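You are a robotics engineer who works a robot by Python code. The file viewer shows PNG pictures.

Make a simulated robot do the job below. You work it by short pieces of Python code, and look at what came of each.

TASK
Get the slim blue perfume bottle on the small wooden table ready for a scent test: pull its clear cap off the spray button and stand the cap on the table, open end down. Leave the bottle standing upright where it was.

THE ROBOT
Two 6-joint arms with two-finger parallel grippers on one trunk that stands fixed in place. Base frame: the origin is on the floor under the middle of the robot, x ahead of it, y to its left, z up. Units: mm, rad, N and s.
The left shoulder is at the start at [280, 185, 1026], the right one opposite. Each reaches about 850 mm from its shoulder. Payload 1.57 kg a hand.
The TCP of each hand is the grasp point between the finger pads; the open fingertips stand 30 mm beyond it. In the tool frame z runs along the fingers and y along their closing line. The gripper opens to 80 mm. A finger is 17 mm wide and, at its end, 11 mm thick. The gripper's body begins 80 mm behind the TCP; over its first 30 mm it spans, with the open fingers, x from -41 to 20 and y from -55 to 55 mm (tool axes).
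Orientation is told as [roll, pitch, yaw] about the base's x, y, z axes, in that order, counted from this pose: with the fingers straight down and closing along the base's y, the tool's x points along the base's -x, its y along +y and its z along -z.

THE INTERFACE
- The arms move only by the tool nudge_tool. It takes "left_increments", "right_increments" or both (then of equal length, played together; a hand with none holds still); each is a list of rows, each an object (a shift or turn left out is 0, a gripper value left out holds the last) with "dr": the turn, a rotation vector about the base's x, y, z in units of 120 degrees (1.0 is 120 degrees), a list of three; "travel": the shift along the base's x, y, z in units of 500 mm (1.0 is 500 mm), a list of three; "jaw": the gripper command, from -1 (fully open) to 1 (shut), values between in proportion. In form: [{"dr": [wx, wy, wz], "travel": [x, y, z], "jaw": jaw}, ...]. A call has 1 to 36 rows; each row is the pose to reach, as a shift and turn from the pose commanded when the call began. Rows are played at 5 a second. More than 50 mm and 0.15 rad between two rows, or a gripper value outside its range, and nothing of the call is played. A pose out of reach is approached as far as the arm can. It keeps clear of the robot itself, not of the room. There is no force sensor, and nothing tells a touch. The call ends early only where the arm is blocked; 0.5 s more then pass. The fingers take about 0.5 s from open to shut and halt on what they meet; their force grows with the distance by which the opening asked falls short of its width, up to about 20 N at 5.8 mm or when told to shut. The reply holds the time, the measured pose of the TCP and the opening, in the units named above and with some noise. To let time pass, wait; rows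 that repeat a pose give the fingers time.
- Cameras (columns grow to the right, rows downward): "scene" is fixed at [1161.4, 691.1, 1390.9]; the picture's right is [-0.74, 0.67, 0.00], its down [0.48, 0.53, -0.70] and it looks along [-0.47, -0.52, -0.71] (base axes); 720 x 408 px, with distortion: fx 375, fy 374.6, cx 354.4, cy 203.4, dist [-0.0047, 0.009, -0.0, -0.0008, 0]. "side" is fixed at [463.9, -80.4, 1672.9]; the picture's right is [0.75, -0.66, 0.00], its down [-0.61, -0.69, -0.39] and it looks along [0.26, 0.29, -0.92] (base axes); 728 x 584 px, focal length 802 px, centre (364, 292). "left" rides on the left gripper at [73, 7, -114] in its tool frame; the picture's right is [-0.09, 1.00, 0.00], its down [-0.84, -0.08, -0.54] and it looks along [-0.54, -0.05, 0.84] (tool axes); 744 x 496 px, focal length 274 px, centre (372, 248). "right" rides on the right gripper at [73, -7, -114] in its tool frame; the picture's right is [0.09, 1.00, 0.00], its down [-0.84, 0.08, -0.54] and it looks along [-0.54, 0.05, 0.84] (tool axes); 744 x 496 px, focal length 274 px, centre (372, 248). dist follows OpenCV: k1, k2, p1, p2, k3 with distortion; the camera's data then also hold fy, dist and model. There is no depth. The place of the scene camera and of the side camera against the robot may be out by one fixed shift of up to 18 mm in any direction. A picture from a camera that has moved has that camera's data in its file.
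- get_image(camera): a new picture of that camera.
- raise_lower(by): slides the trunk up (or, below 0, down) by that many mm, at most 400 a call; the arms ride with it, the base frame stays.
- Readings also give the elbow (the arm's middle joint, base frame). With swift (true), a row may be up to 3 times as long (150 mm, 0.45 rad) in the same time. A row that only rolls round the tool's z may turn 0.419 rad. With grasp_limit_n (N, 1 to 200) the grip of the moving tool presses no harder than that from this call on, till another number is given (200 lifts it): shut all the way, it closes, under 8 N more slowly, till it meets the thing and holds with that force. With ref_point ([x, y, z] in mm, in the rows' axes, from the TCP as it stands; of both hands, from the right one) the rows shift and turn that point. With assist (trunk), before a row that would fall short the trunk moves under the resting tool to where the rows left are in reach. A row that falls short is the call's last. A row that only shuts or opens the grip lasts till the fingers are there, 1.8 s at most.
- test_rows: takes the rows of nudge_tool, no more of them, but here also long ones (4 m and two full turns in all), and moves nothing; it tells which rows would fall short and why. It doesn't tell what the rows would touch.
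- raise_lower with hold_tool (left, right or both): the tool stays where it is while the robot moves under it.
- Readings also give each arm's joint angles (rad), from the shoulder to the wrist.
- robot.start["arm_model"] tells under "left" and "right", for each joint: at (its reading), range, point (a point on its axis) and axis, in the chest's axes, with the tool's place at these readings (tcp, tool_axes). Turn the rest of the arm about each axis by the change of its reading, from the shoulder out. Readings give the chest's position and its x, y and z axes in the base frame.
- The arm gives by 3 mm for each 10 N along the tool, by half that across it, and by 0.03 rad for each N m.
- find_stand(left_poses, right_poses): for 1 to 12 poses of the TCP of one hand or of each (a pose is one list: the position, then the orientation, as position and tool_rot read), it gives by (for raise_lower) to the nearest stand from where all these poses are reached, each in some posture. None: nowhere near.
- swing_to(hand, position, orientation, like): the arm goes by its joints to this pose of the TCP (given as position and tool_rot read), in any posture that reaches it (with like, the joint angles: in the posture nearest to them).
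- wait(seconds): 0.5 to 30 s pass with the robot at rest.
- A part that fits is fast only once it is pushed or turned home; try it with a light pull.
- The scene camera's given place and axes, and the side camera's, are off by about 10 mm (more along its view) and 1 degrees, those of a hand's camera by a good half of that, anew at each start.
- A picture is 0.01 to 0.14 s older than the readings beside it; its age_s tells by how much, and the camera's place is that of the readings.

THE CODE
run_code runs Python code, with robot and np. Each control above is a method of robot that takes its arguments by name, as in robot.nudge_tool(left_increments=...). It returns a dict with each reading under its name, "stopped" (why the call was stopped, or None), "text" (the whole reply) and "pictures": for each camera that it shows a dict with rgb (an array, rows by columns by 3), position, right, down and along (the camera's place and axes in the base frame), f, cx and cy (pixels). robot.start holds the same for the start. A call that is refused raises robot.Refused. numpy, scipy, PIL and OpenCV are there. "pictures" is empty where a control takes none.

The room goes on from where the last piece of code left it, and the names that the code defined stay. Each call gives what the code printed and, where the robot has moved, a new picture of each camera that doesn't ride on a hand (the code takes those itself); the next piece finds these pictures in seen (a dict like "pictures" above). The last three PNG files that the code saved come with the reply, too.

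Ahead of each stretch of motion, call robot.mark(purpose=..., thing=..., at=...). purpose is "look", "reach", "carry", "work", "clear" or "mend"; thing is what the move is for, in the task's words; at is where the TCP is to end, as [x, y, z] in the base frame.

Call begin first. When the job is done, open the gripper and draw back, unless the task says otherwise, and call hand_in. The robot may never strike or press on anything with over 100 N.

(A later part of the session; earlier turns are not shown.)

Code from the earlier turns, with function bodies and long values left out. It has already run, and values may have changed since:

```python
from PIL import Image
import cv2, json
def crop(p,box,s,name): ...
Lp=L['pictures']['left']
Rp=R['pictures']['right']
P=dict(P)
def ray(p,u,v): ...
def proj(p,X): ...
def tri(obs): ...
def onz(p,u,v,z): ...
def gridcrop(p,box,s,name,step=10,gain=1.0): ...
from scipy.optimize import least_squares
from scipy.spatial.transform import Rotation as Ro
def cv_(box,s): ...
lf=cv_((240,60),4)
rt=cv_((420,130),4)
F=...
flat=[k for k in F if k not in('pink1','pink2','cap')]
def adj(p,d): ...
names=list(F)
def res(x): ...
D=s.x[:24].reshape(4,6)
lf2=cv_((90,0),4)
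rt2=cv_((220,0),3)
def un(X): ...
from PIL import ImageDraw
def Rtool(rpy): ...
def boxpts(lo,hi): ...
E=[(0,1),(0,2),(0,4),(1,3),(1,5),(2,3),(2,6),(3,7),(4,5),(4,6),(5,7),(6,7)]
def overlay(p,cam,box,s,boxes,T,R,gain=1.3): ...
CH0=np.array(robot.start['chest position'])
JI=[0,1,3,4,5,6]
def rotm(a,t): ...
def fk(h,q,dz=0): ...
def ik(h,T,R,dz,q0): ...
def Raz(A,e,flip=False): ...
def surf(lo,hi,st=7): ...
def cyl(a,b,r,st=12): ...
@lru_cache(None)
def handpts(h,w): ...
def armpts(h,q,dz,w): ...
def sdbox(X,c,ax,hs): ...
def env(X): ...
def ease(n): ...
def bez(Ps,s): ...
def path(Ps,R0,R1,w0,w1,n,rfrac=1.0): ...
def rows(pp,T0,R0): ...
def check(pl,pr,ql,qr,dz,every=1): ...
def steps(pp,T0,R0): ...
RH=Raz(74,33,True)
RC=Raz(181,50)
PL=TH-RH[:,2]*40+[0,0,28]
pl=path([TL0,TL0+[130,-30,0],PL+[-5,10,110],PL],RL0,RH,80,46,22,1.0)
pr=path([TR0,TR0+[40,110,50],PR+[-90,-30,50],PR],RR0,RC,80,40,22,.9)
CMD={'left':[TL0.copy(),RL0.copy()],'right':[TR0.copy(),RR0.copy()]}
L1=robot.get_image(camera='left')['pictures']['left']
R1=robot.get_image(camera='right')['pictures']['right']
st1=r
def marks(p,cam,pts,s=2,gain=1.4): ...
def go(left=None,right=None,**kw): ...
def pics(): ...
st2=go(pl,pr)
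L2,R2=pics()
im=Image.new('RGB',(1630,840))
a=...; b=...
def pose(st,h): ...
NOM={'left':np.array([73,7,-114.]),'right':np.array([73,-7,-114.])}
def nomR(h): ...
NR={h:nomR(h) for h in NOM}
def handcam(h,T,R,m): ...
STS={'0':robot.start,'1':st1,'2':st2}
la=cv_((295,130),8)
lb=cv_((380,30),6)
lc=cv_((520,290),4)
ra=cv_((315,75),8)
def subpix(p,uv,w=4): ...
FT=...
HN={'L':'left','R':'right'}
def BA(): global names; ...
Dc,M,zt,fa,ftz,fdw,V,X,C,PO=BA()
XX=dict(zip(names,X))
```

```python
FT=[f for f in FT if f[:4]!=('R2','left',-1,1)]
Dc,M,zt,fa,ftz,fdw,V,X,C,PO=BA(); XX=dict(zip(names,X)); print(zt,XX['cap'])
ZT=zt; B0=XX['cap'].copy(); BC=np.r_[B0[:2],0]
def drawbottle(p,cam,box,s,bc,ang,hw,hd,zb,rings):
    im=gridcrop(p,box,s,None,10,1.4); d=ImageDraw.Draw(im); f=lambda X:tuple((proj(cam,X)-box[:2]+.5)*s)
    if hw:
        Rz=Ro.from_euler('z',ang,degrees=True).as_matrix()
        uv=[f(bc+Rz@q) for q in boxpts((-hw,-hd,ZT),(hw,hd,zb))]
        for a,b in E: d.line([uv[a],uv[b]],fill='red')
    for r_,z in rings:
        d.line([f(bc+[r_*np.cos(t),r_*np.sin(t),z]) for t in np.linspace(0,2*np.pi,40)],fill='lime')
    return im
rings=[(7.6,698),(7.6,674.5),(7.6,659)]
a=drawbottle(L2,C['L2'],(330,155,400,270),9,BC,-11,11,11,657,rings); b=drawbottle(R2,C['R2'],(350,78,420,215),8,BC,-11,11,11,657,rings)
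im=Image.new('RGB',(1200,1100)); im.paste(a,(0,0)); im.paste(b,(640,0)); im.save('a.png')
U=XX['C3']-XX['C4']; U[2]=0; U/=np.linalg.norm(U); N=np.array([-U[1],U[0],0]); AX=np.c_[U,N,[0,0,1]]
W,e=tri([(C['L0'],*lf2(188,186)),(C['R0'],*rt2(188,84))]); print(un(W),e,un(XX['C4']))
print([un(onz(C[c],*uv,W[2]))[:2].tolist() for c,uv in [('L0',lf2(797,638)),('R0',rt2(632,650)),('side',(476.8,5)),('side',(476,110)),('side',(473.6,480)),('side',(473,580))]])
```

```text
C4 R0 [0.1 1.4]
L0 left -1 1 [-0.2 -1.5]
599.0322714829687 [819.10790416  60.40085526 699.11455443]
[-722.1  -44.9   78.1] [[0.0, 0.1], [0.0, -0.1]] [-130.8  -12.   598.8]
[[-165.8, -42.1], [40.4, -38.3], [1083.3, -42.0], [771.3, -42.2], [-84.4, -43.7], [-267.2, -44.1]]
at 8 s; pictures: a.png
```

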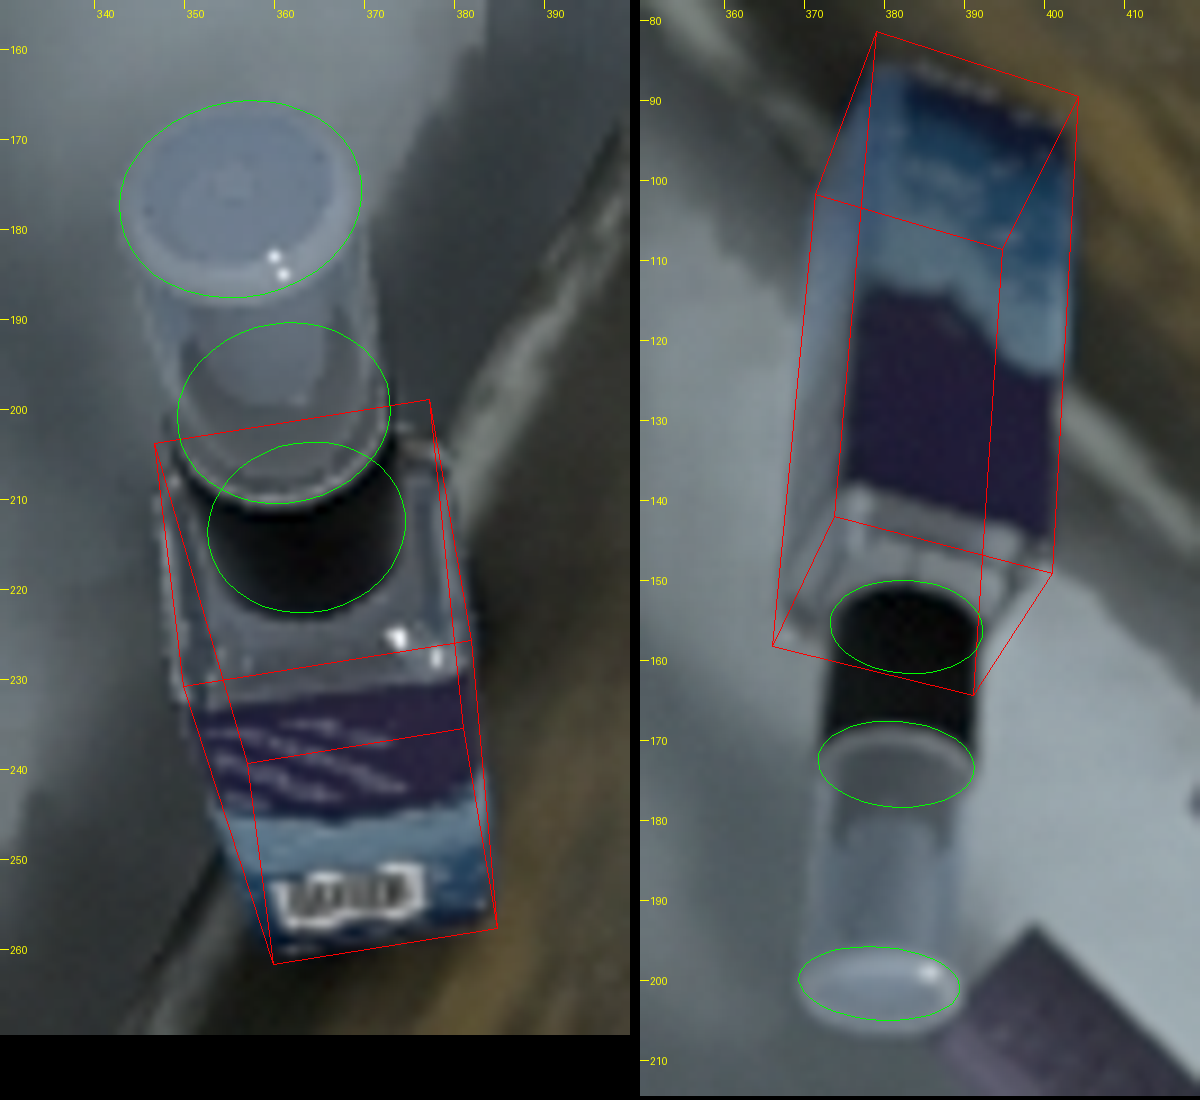

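```python
BC=np.array([819.3,60.5,0]); ZT=599.5
CMD['left'][0]=np.array([829.0,106.2,697.7]); CMD['right'][0]=np.array([758.2,59.1,753.9])
RH2=Raz(75,33,True); TH=BC+[0,0,631]-RH2[:,2]*18
T0=CMD['left'][0]
pl=path([T0,TH-RH2[:,2]*28+[0,0,10],TH],RH,RH2,46,38,9)
ql=np.array(st2['left_joint angles'])[JI]; qr=np.array(st2['right_joint angles'])[JI]; DZ=808.3-CH0[2]
check(pl,[(CMD['right'][0],RC,40)]*9,ql,qr,DZ)
print(robot.test_rows(left_increments=rows(pl,*CMD['left']))['text'])
```

```text
0 L [829. 105. 693.] [0.2 1.2 0.7 0.9 1.7 1. ] 0.000 [21. 70. 26.] R [758.  59. 754.] [-0.6  0.4  1.9 -1.   0.4  1.5] 0.000 [ 42. 126.  49.] LR 37
1 L [829. 103. 687.] [0.2 1.2 0.7 0.9 1.7 1. ] 0.000 [20. 64. 23.] R [758.  59. 754.] [-0.6  0.4  1.9 -1.   0.4  1.5] 0.000 [ 42. 126.  49.] LR 41
2 L [829. 100. 680.] [0.2 1.3 0.7 0.9 1.7 1. ] 0.000 [19. 57. 20.] R [758.  59. 754.] [-0.6  0.4  1.9 -1.   0.4  1.5] 0.000 [ 42. 126.  49.] LR 46
3 L [828.  96. 672.] [0.2 1.3 0.7 0.9 1.7 1. ] 0.000 [17. 49. 17.] R [758.  59. 754.] [-0.6  0.4  1.9 -1.   0.4  1.5] 0.000 [ 42. 126.  49.] LR 50
4 L [827.  92. 664.] [0.1 1.3 0.7 0.9 1.7 1. ] 0.000 [15. 41. 19.] R [758.  59. 754.] [-0.6  0.4  1.9 -1.   0.4  1.5] 0.000 [ 42. 126.  49.] LR 53
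5 L [826.  87. 656.] [0.1 1.3 0.8 0.9 1.6 1. ] 0.000 [13. 33. 21.] R [758.  59. 754.] [-0.6  0.4  1.9 -1.   0.4  1.5] 0.000 [ 42. 126.  49.] LR 52
6 L [825.  83. 650.] [0.1 1.3 0.8 0.9 1.6 1. ] 0.000 [11. 27. 19.] R [758.  59. 754.] [-0.6  0.4  1.9 -1.   0.4  1.5] 0.000 [ 42. 126.  49.] LR 50
7 L [824.  78. 645.] [0.1 1.3 0.8 0.9 1.6 1. ] 0.000 [ 8. 22. 18.] R [758.  59. 754.] [-0.6  0.4  1.9 -1.   0.4  1.5] 0.000 [ 42. 126.  49.] LR 48
8 L [823.  75. 641.] [0.1 1.3 0.8 0.9 1.6 0.9] 0.000 [ 7. 18. 18.] R [758.  59. 754.] [-0.6  0.4  1.9 -1.   0.4  1.5] 0.000 [ 42. 126.  49.] LR 47
every row is in reach
at 8 s; pictures: scene, side
```

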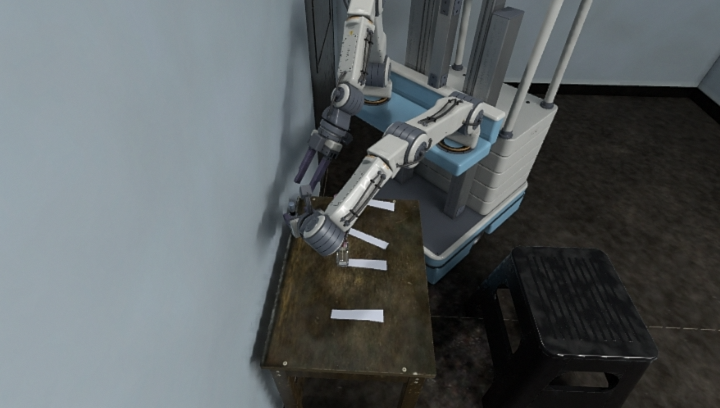

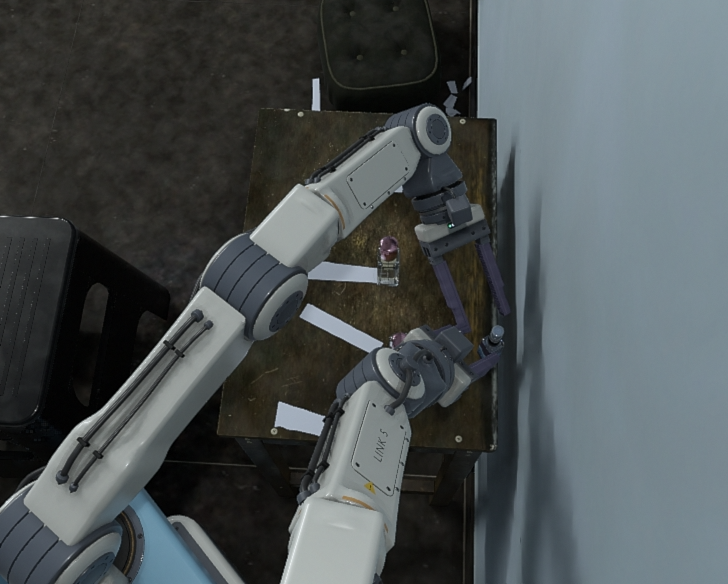

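```python
pl=[(T,R,38) for T,R,w in pl]
robot.mark(purpose='reach',thing='slim blue perfume bottle',at=TH.round().tolist())
st3=go(left=pl)
L3,R3=pics()
def hc(st,h): T,R,w=pose(st,h); return handcam(h,T,R,M[h])
a=drawbottle(L3,hc(st3,'left'),(290,60,450,290),4.5,BC,-11,11,11,657,rings); b=drawbottle(R3,hc(st3,'right'),(330,70,470,220),6,BC,-11,11,11,657,rings)
im=Image.new('RGB',(1580,1040)); im.paste(a,(0,0)); im.paste(b,(730,0)); im.save('a.png')
gridcrop(L3,(0,0,744,496),2,'b.png',50,1.3)
```

```text
stopped None clock 10.4 chest [280.4, -0.9, 808.3]
left [821.7, 75.5, 639.7] w 38.0 dpos [-1.5  0.4 -1.1] drot [ 0.001  0.002 -0.005] [0.122, 1.269, 0.0, 0.803, 0.888, 1.588, 0.949]
right [758.5, 59.0, 753.6] w 40.4 dpos [ 0.3 -0.1 -0.3] drot [-0.001 -0.002  0.002] [-0.628, 0.429, 0.0, 1.862, -1.019, 0.449, 1.463]
at 10 s; pictures: scene, side, a.png, b.png
```

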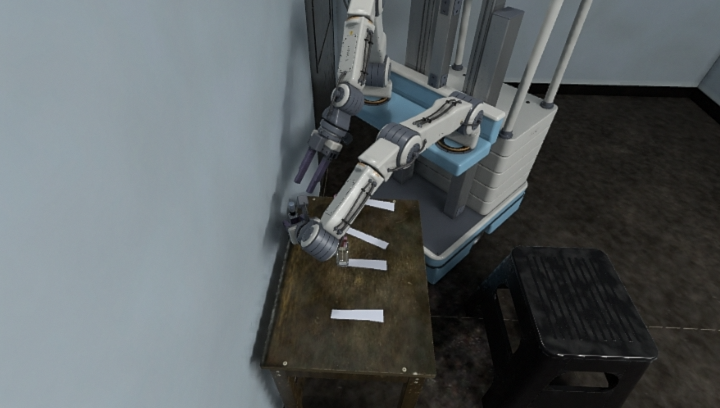

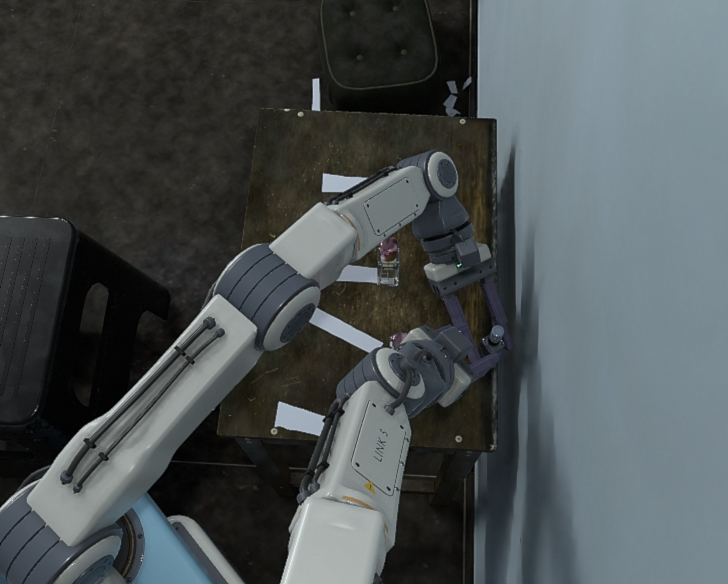

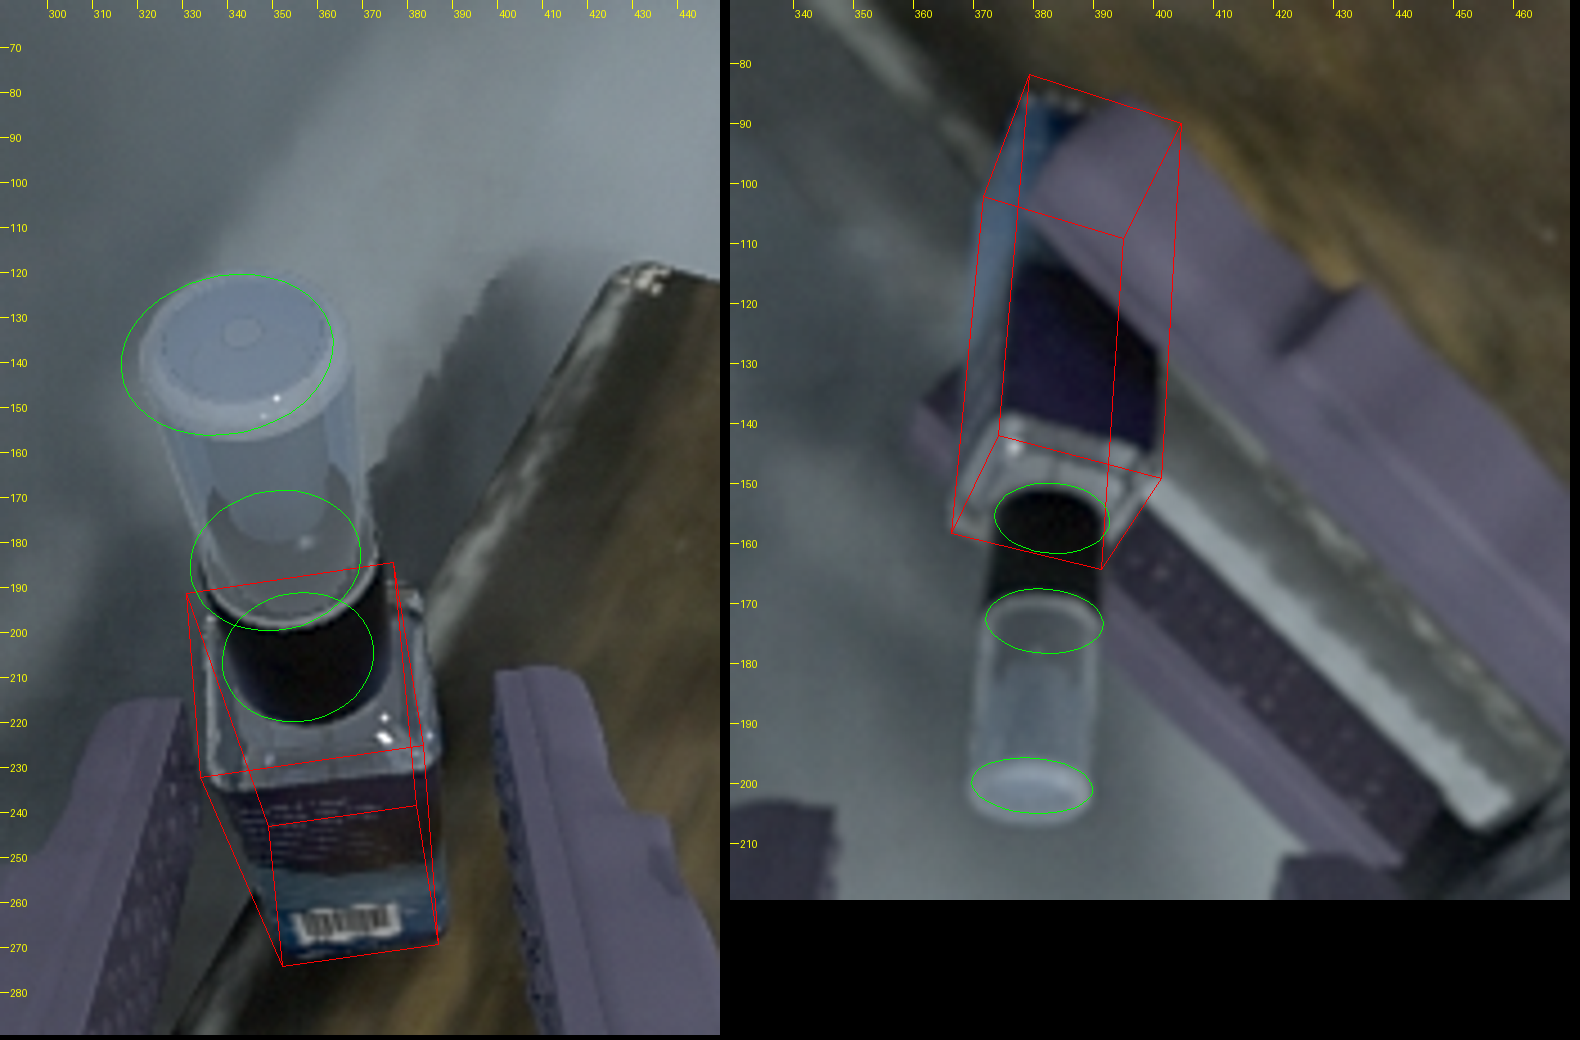

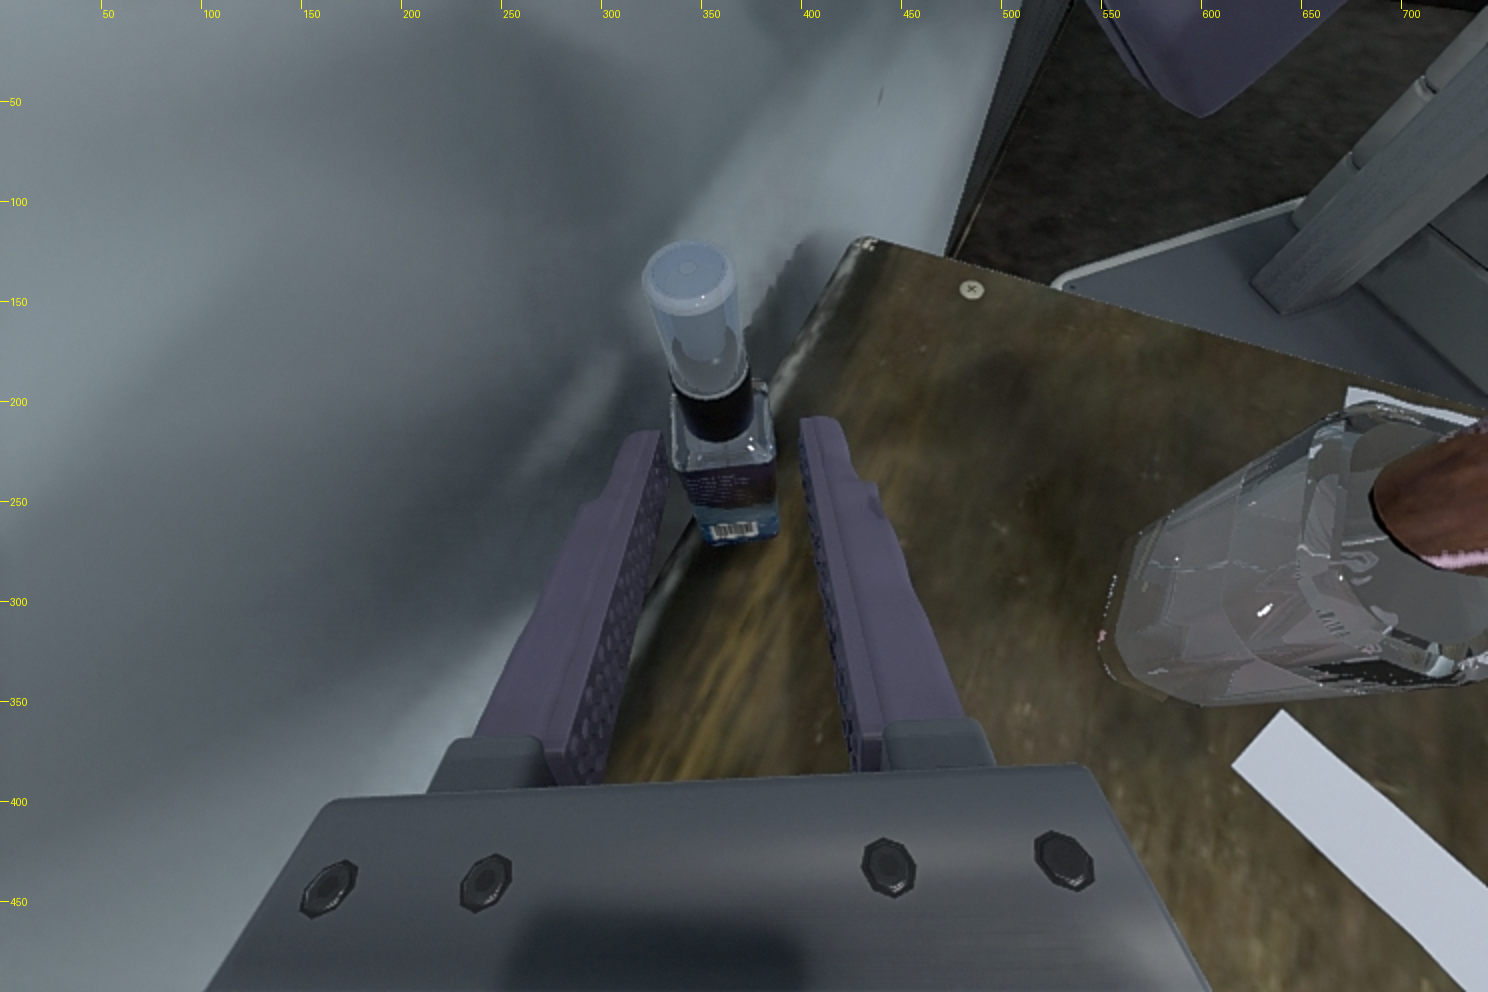

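```python
robot.mark(purpose='work',thing='slim blue perfume bottle (hold it steady)',at=TH.round().tolist())
T,R=CMD['left']
st4=go(left=[(T,R,w) for w in(29,23,0)])
L4,R4=pics()
a=drawbottle(L4,hc(st4,'left'),(290,60,450,290),4.5,BC,-15,11,11,657,rings); b=drawbottle(R4,hc(st4,'right'),(330,70,470,220),6,BC,-15,11,11,657,rings)
im=Image.new('RGB',(1580,1040)); im.paste(a,(0,0)); im.paste(b,(730,0)); im.save('a.png')
```

```text
stopped None clock 16.4 chest [280.4, -0.9, 808.3]
left [821.6, 75.4, 639.5] w 22.5 dpos [-1.6  0.3 -1.3] drot [-0.001  0.002 -0.   ] [0.122, 1.265, 0.0, 0.815, 0.892, 1.581, 0.946]
right [758.4, 58.9, 753.6] w 40.4 dpos [ 0.2 -0.2 -0.3] drot [-0.001 -0.002  0.002] [-0.628, 0.429, 0.0, 1.862, -1.019, 0.449, 1.463]
at 16 s; pictures: scene, side, a.png
```

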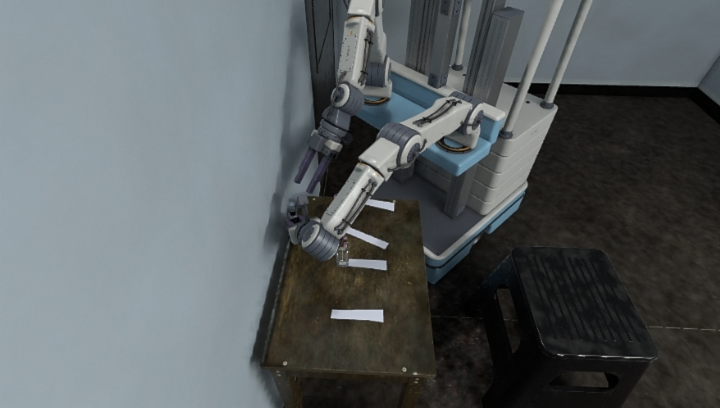

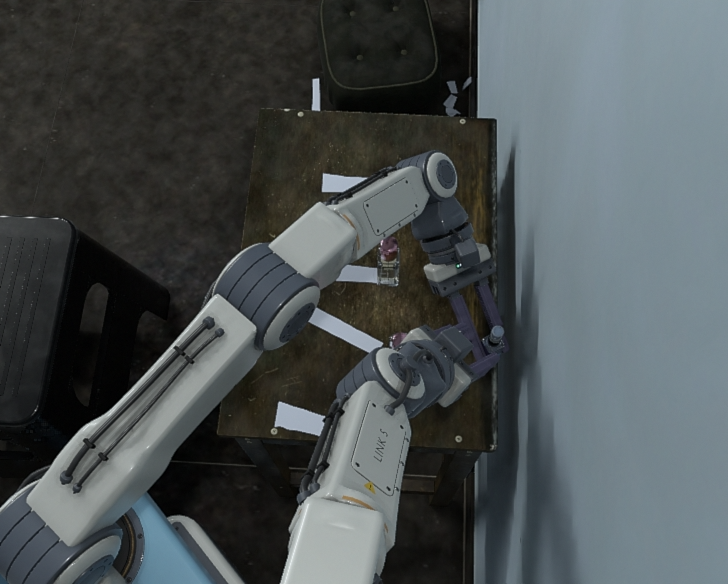

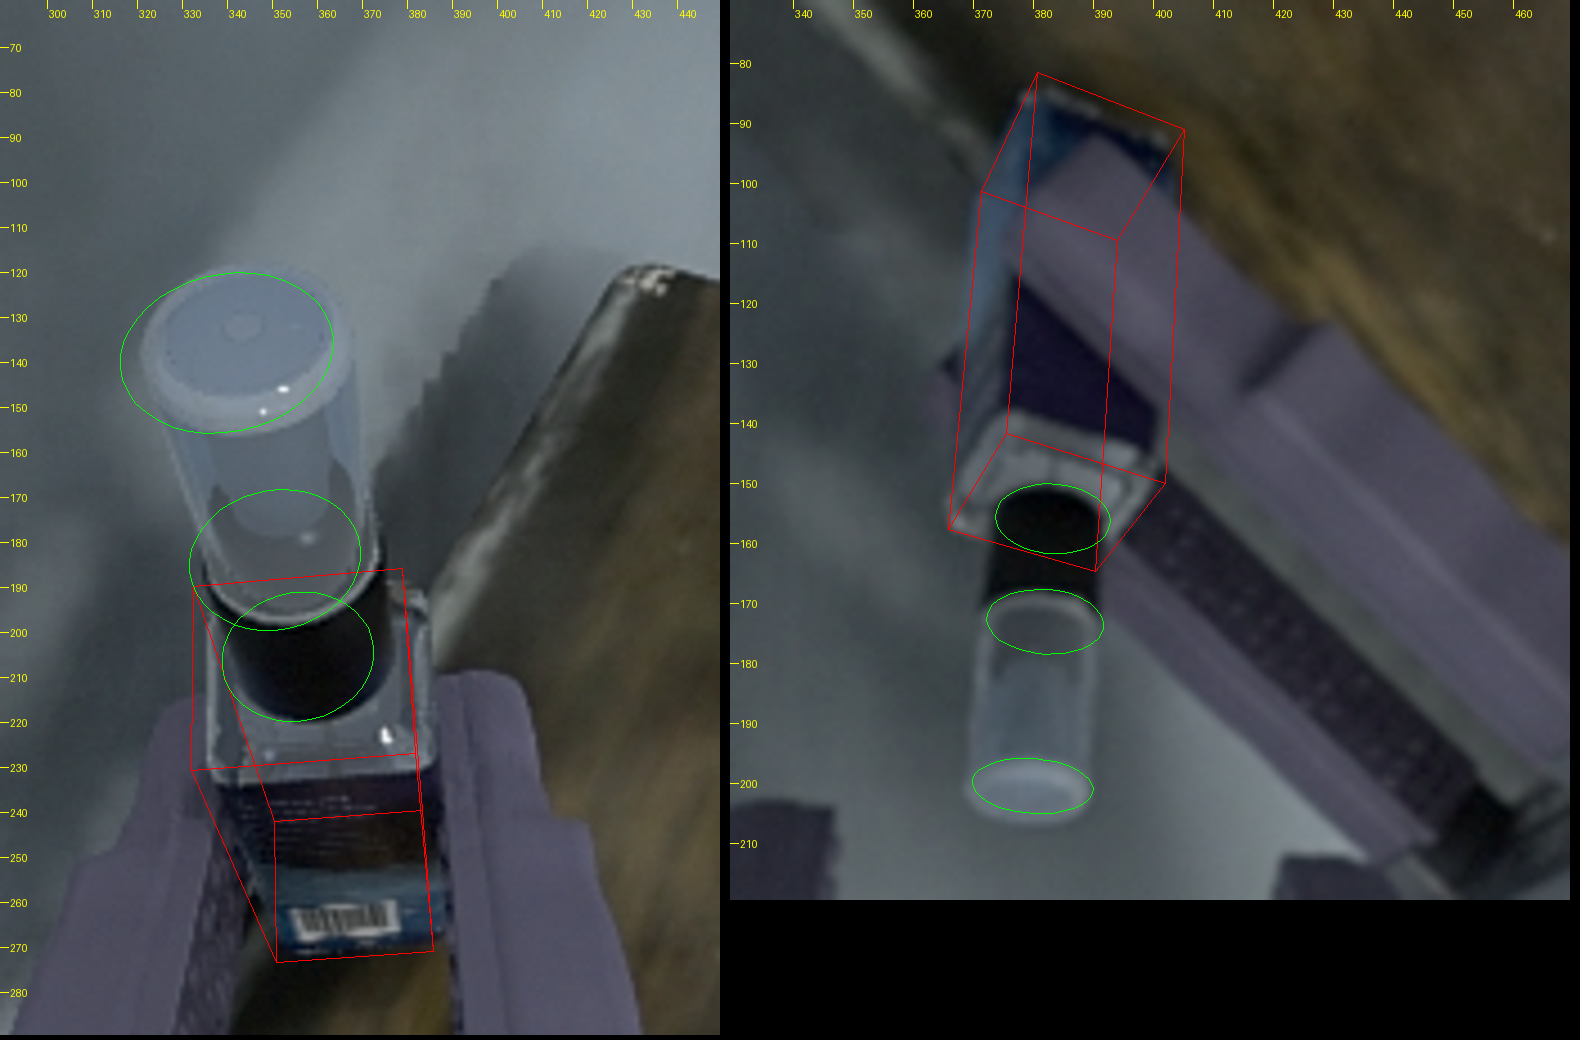

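```python
BC=np.array([819.1,60.0,0])
TC=BC+[0,0,691.5]-RC[:,2]*21
T0=CMD['right'][0]
pr=[(T,R,30) for T,R,w in path([T0,TC-RC[:,2]*30,TC],RC,RC,30,30,8)]
ql=np.array(st4['left_joint angles'])[JI]; qr=np.array(st4['right_joint angles'])[JI]
check([(CMD['left'][0],CMD['left'][1],22)]*8,pr,ql,qr,DZ,3)
robot.mark(purpose='reach',thing='clear cap',at=TC.round().tolist())
st5=go(right=pr)
L5,R5=pics()
a=drawbottle(L5,hc(st5,'left'),(270,20,470,270),4,BC,-15,0,11,657,rings); b=drawbottle(R5,hc(st5,'right'),(310,120,460,290),6,BC,-15,0,11,657,rings)
im=Image.new('RGB',(1710,1020)); im.paste(a,(0,0)); im.paste(b,(810,0)); im.save('a.png')
```

```text
0 L [823.  75. 641.] [0.1 1.3 0.8 0.9 1.6 0.9] 0.000 [14. 18. 18.] R [763.  59. 750.] [-0.6  0.4  1.9 -1.   0.4  1.5] 0.000 [ 42. 122.  52.] LR 48
3 L [823.  75. 641.] [0.1 1.3 0.8 0.9 1.6 0.9] 0.000 [14. 18. 18.] R [784.  59. 731.] [-0.6  0.5  1.8 -1.1  0.4  1.5] 0.000 [ 27. 103.  55.] LR 40
6 L [823.  75. 641.] [0.1 1.3 0.8 0.9 1.6 0.9] 0.000 [14. 18. 18.] R [802.  60. 711.] [-0.6  0.6  1.7 -1.1  0.4  1.5] 0.000 [15. 84. 47.] LR 21
7 L [823.  75. 641.] [0.1 1.3 0.8 0.9 1.6 0.9] 0.000 [14. 18. 18.] R [806.  60. 708.] [-0.6  0.6  1.7 -1.1  0.4  1.5] 0.000 [12. 80. 45.] LR 17
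stopped None clock 18.5 chest [280.4, -0.9, 808.3]
left [821.7, 75.4, 639.5] w 22.5 dpos [-1.5  0.3 -1.3] drot [-0.001  0.002 -0.   ] [0.122, 1.265, 0.0, 0.815, 0.892, 1.581, 0.946]
right [804.1, 61.2, 706.7] w 30.4 dpos [-1.5  1.4 -0.9] drot [-0.001 -0.002  0.001] [-0.571, 0.607, 0.0, 1.735, -1.114, 0.386, 1.522]
at 19 s; pictures: scene, side, a.png
```

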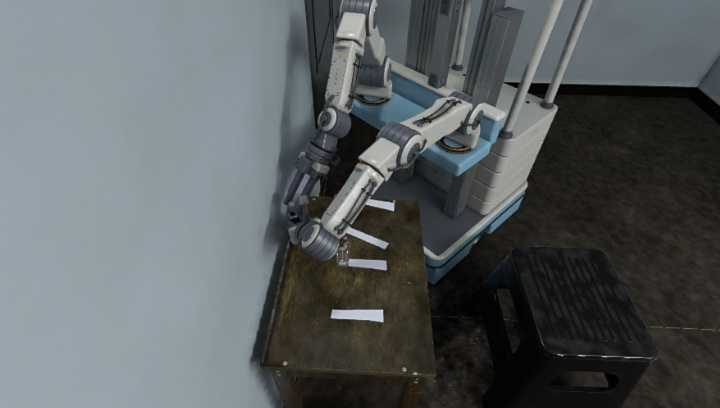

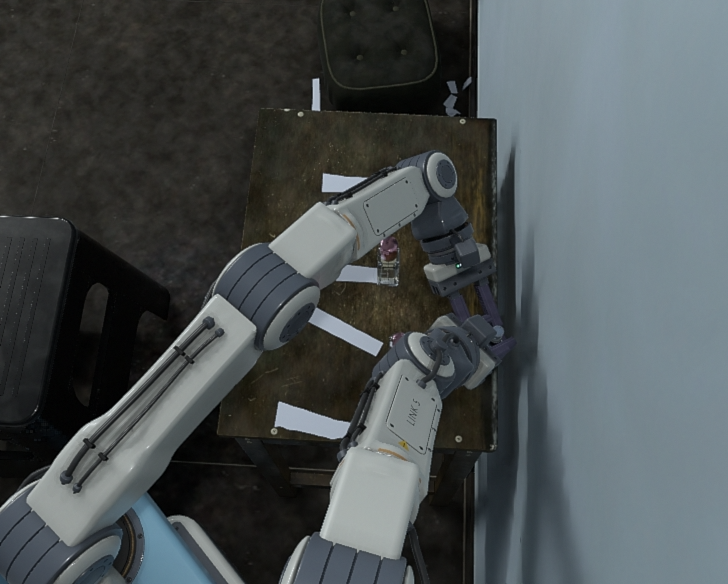

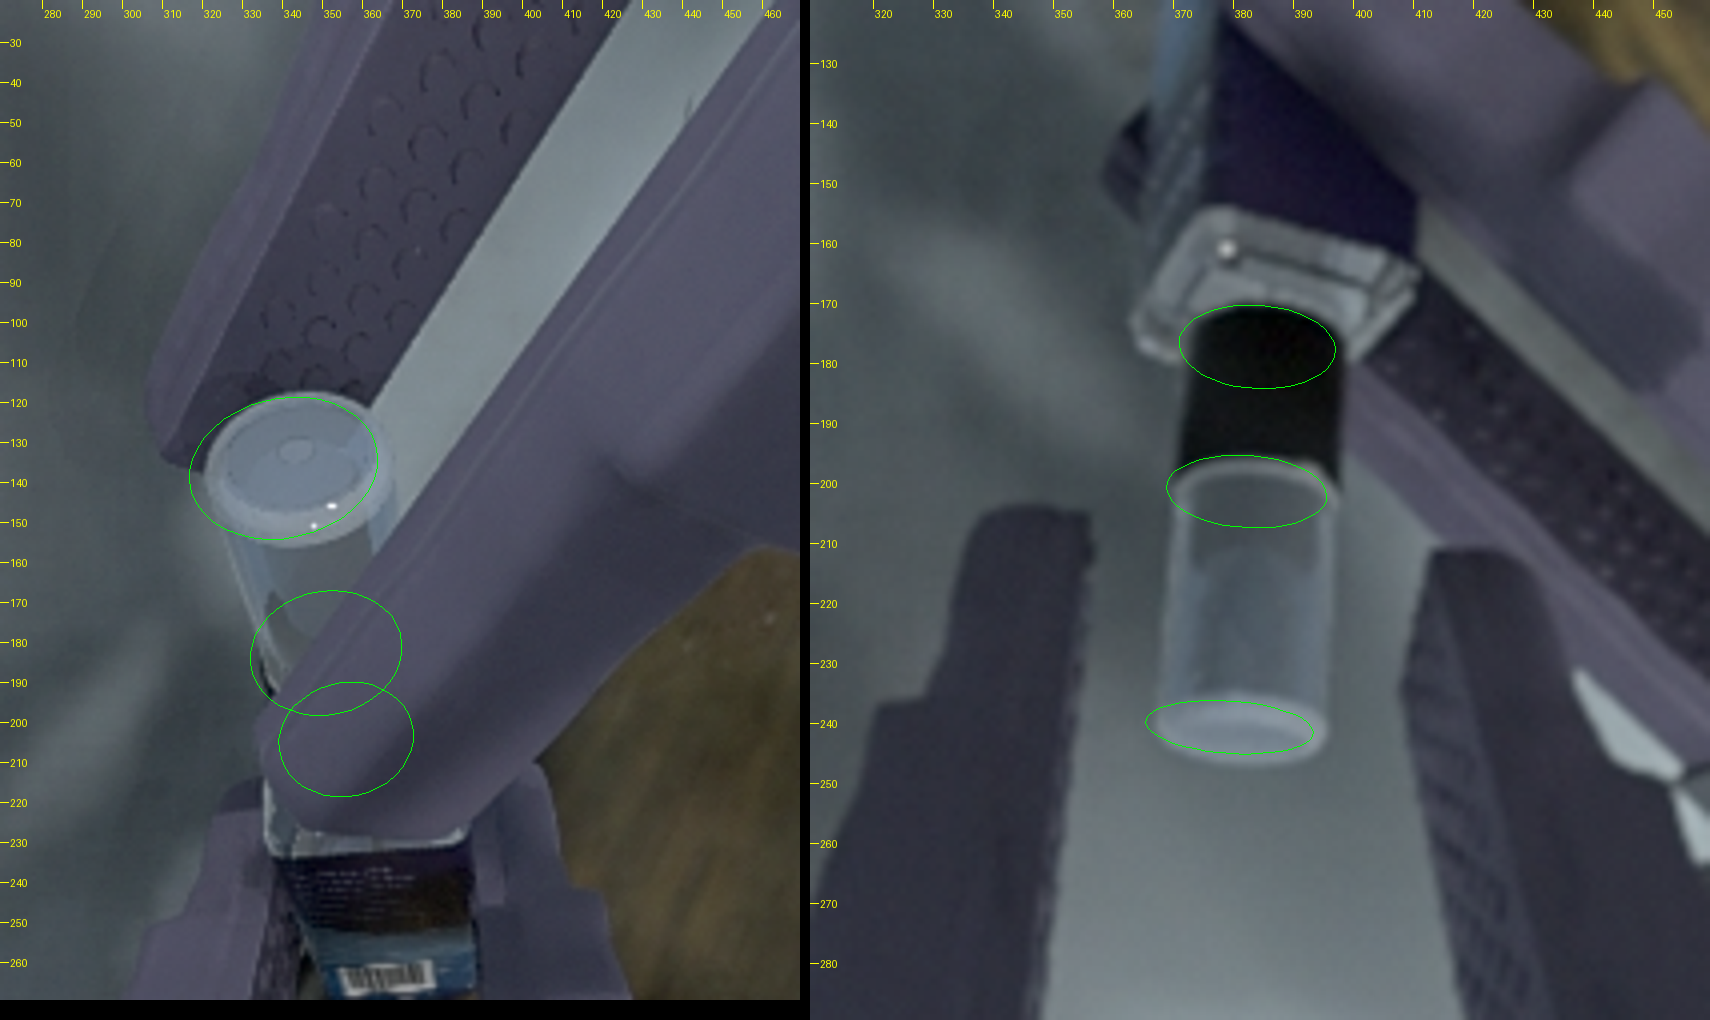

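```python
T,R,w=pose(st5,'right')
fb=[((-7.8,w/2+.6,-40),(7.8,w/2+11,30)),((-7.8,-w/2-11,-40),(7.8,-w/2-.6,30))]
cl=hc(st5,'left')
overlay(L5,cl,(280,60,440,250),6,fb,T,R,1.6).save('a.png')
cr=hc(st5,'right')
Xc,e=tri([(cl,343.3,132.0),(cr,381.0,241.8)]); print(Xc,e,'in right tool',R.T@(Xc-T))
for sy in(-1,1): print(T+R@[7.8,sy*7.5,30],T+R@[-7.8,sy*7.5,30])
```

```text
[817.8041077   60.50333367 699.12286512] [[0.7, 1.1], [-0.5, 0.5]] in right tool [-5.58740309 -0.94136296 14.61491181]
[817.59957914  53.90853038 678.74135494] [829.52873103  54.14714523 688.79115086]
[817.31892239  68.90588699 678.71840969] [829.24807429  69.14450184 688.76820561]
at 19 s; pictures: a.png
```

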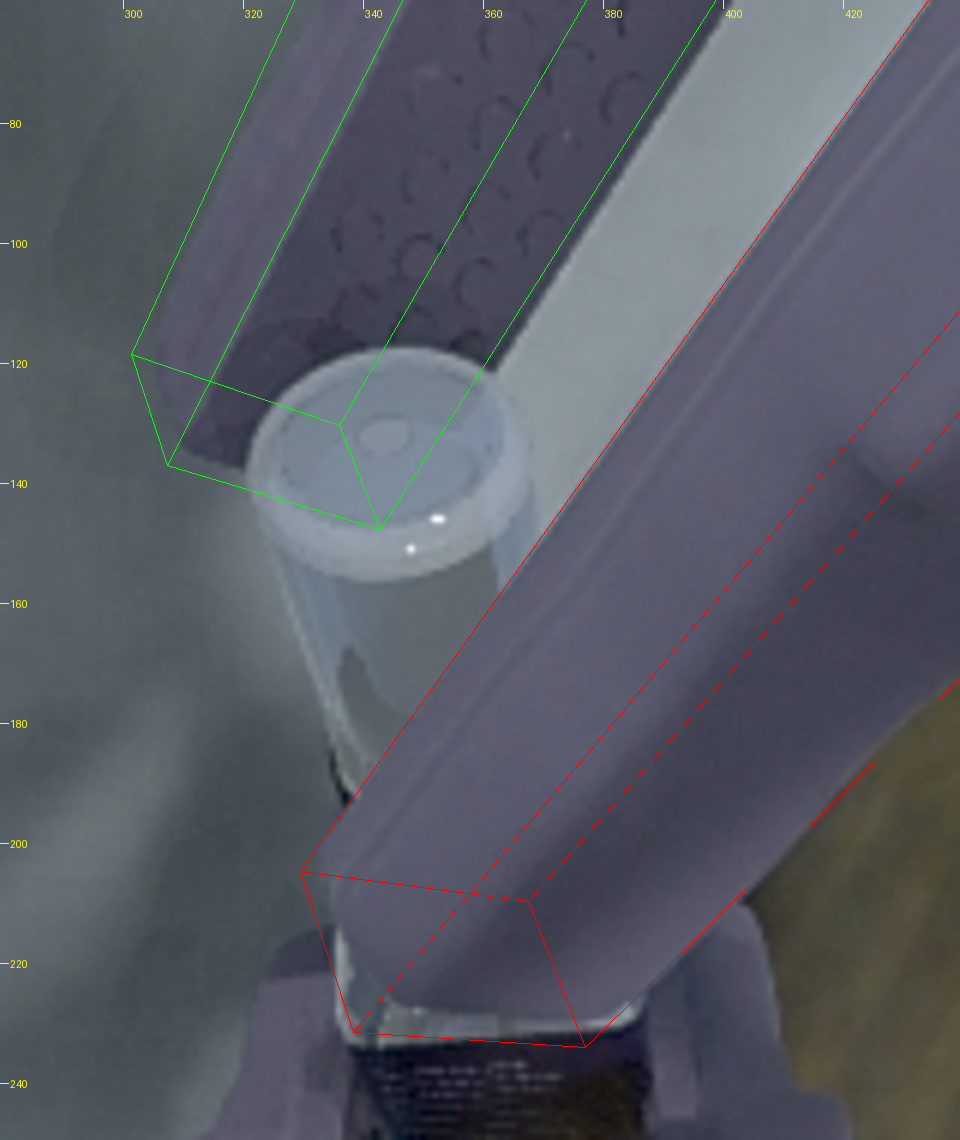

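```python
T,R=CMD['right']
robot.mark(purpose='work',thing='clear cap (pull it off the spray button)',at=(T+[0,0,36]).round().tolist())
st6=go(right=[(T,R,0)])
L6,R6=pics()
if 11<st6['right_width']<16.5:
    st7=go(right=[(T+[0,0,h],R,0) for h in(1.5,4,8,13,20,28,36)])
    L7,R7=pics()
    a=gridcrop(L7,(230,0,490,290),3.4,None,20,1.5); b=gridcrop(R7,(300,60,480,290),4.3,None,20,1.5)
    im=Image.new('RGB',(1680,1000)); im.paste(a,(0,0)); im.paste(b,(900,0)); im.save('b.png')
a=gridcrop(L6,(230,0,490,290),3.4,None,20,1.5); b=gridcrop(R6,(300,60,480,290),4.3,None,20,1.5)
im=Image.new('RGB',(1680,1000)); im.paste(a,(0,0)); im.paste(b,(900,0)); im.save('a.png')
```

```text
stopped None clock 19.1 chest [280.4, -0.9, 808.3]
left [821.7, 75.6, 639.5] w 22.5 dpos [-1.5  0.5 -1.3] drot [-0.001  0.002 -0.   ] [0.122, 1.265, 0.0, 0.813, 0.892, 1.581, 0.946]
right [804.3, 61.1, 706.6] w 14.3 dpos [-1.3  1.3 -1. ] drot [ 0.    -0.002  0.003] [-0.571, 0.607, 0.0, 1.735, -1.115, 0.386, 1.524]
stopped None clock 21.0 chest [280.4, -0.9, 808.3]
left [821.7, 75.4, 639.5] w 22.5 dpos [-1.5  0.3 -1.3] drot [-0.001  0.001  0.002] [0.122, 1.265, 0.0, 0.815, 0.892, 1.581, 0.946]
right [804.9, 60.2, 743.7] w 14.3 dpos [-0.7  0.4  0.1] drot [ 0.    -0.002  0.003] [-0.571, 0.546, 0.0, 1.702, -0.929, 0.435, 1.321]
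at 21 s; pictures: scene, side, b.png, a.png
```

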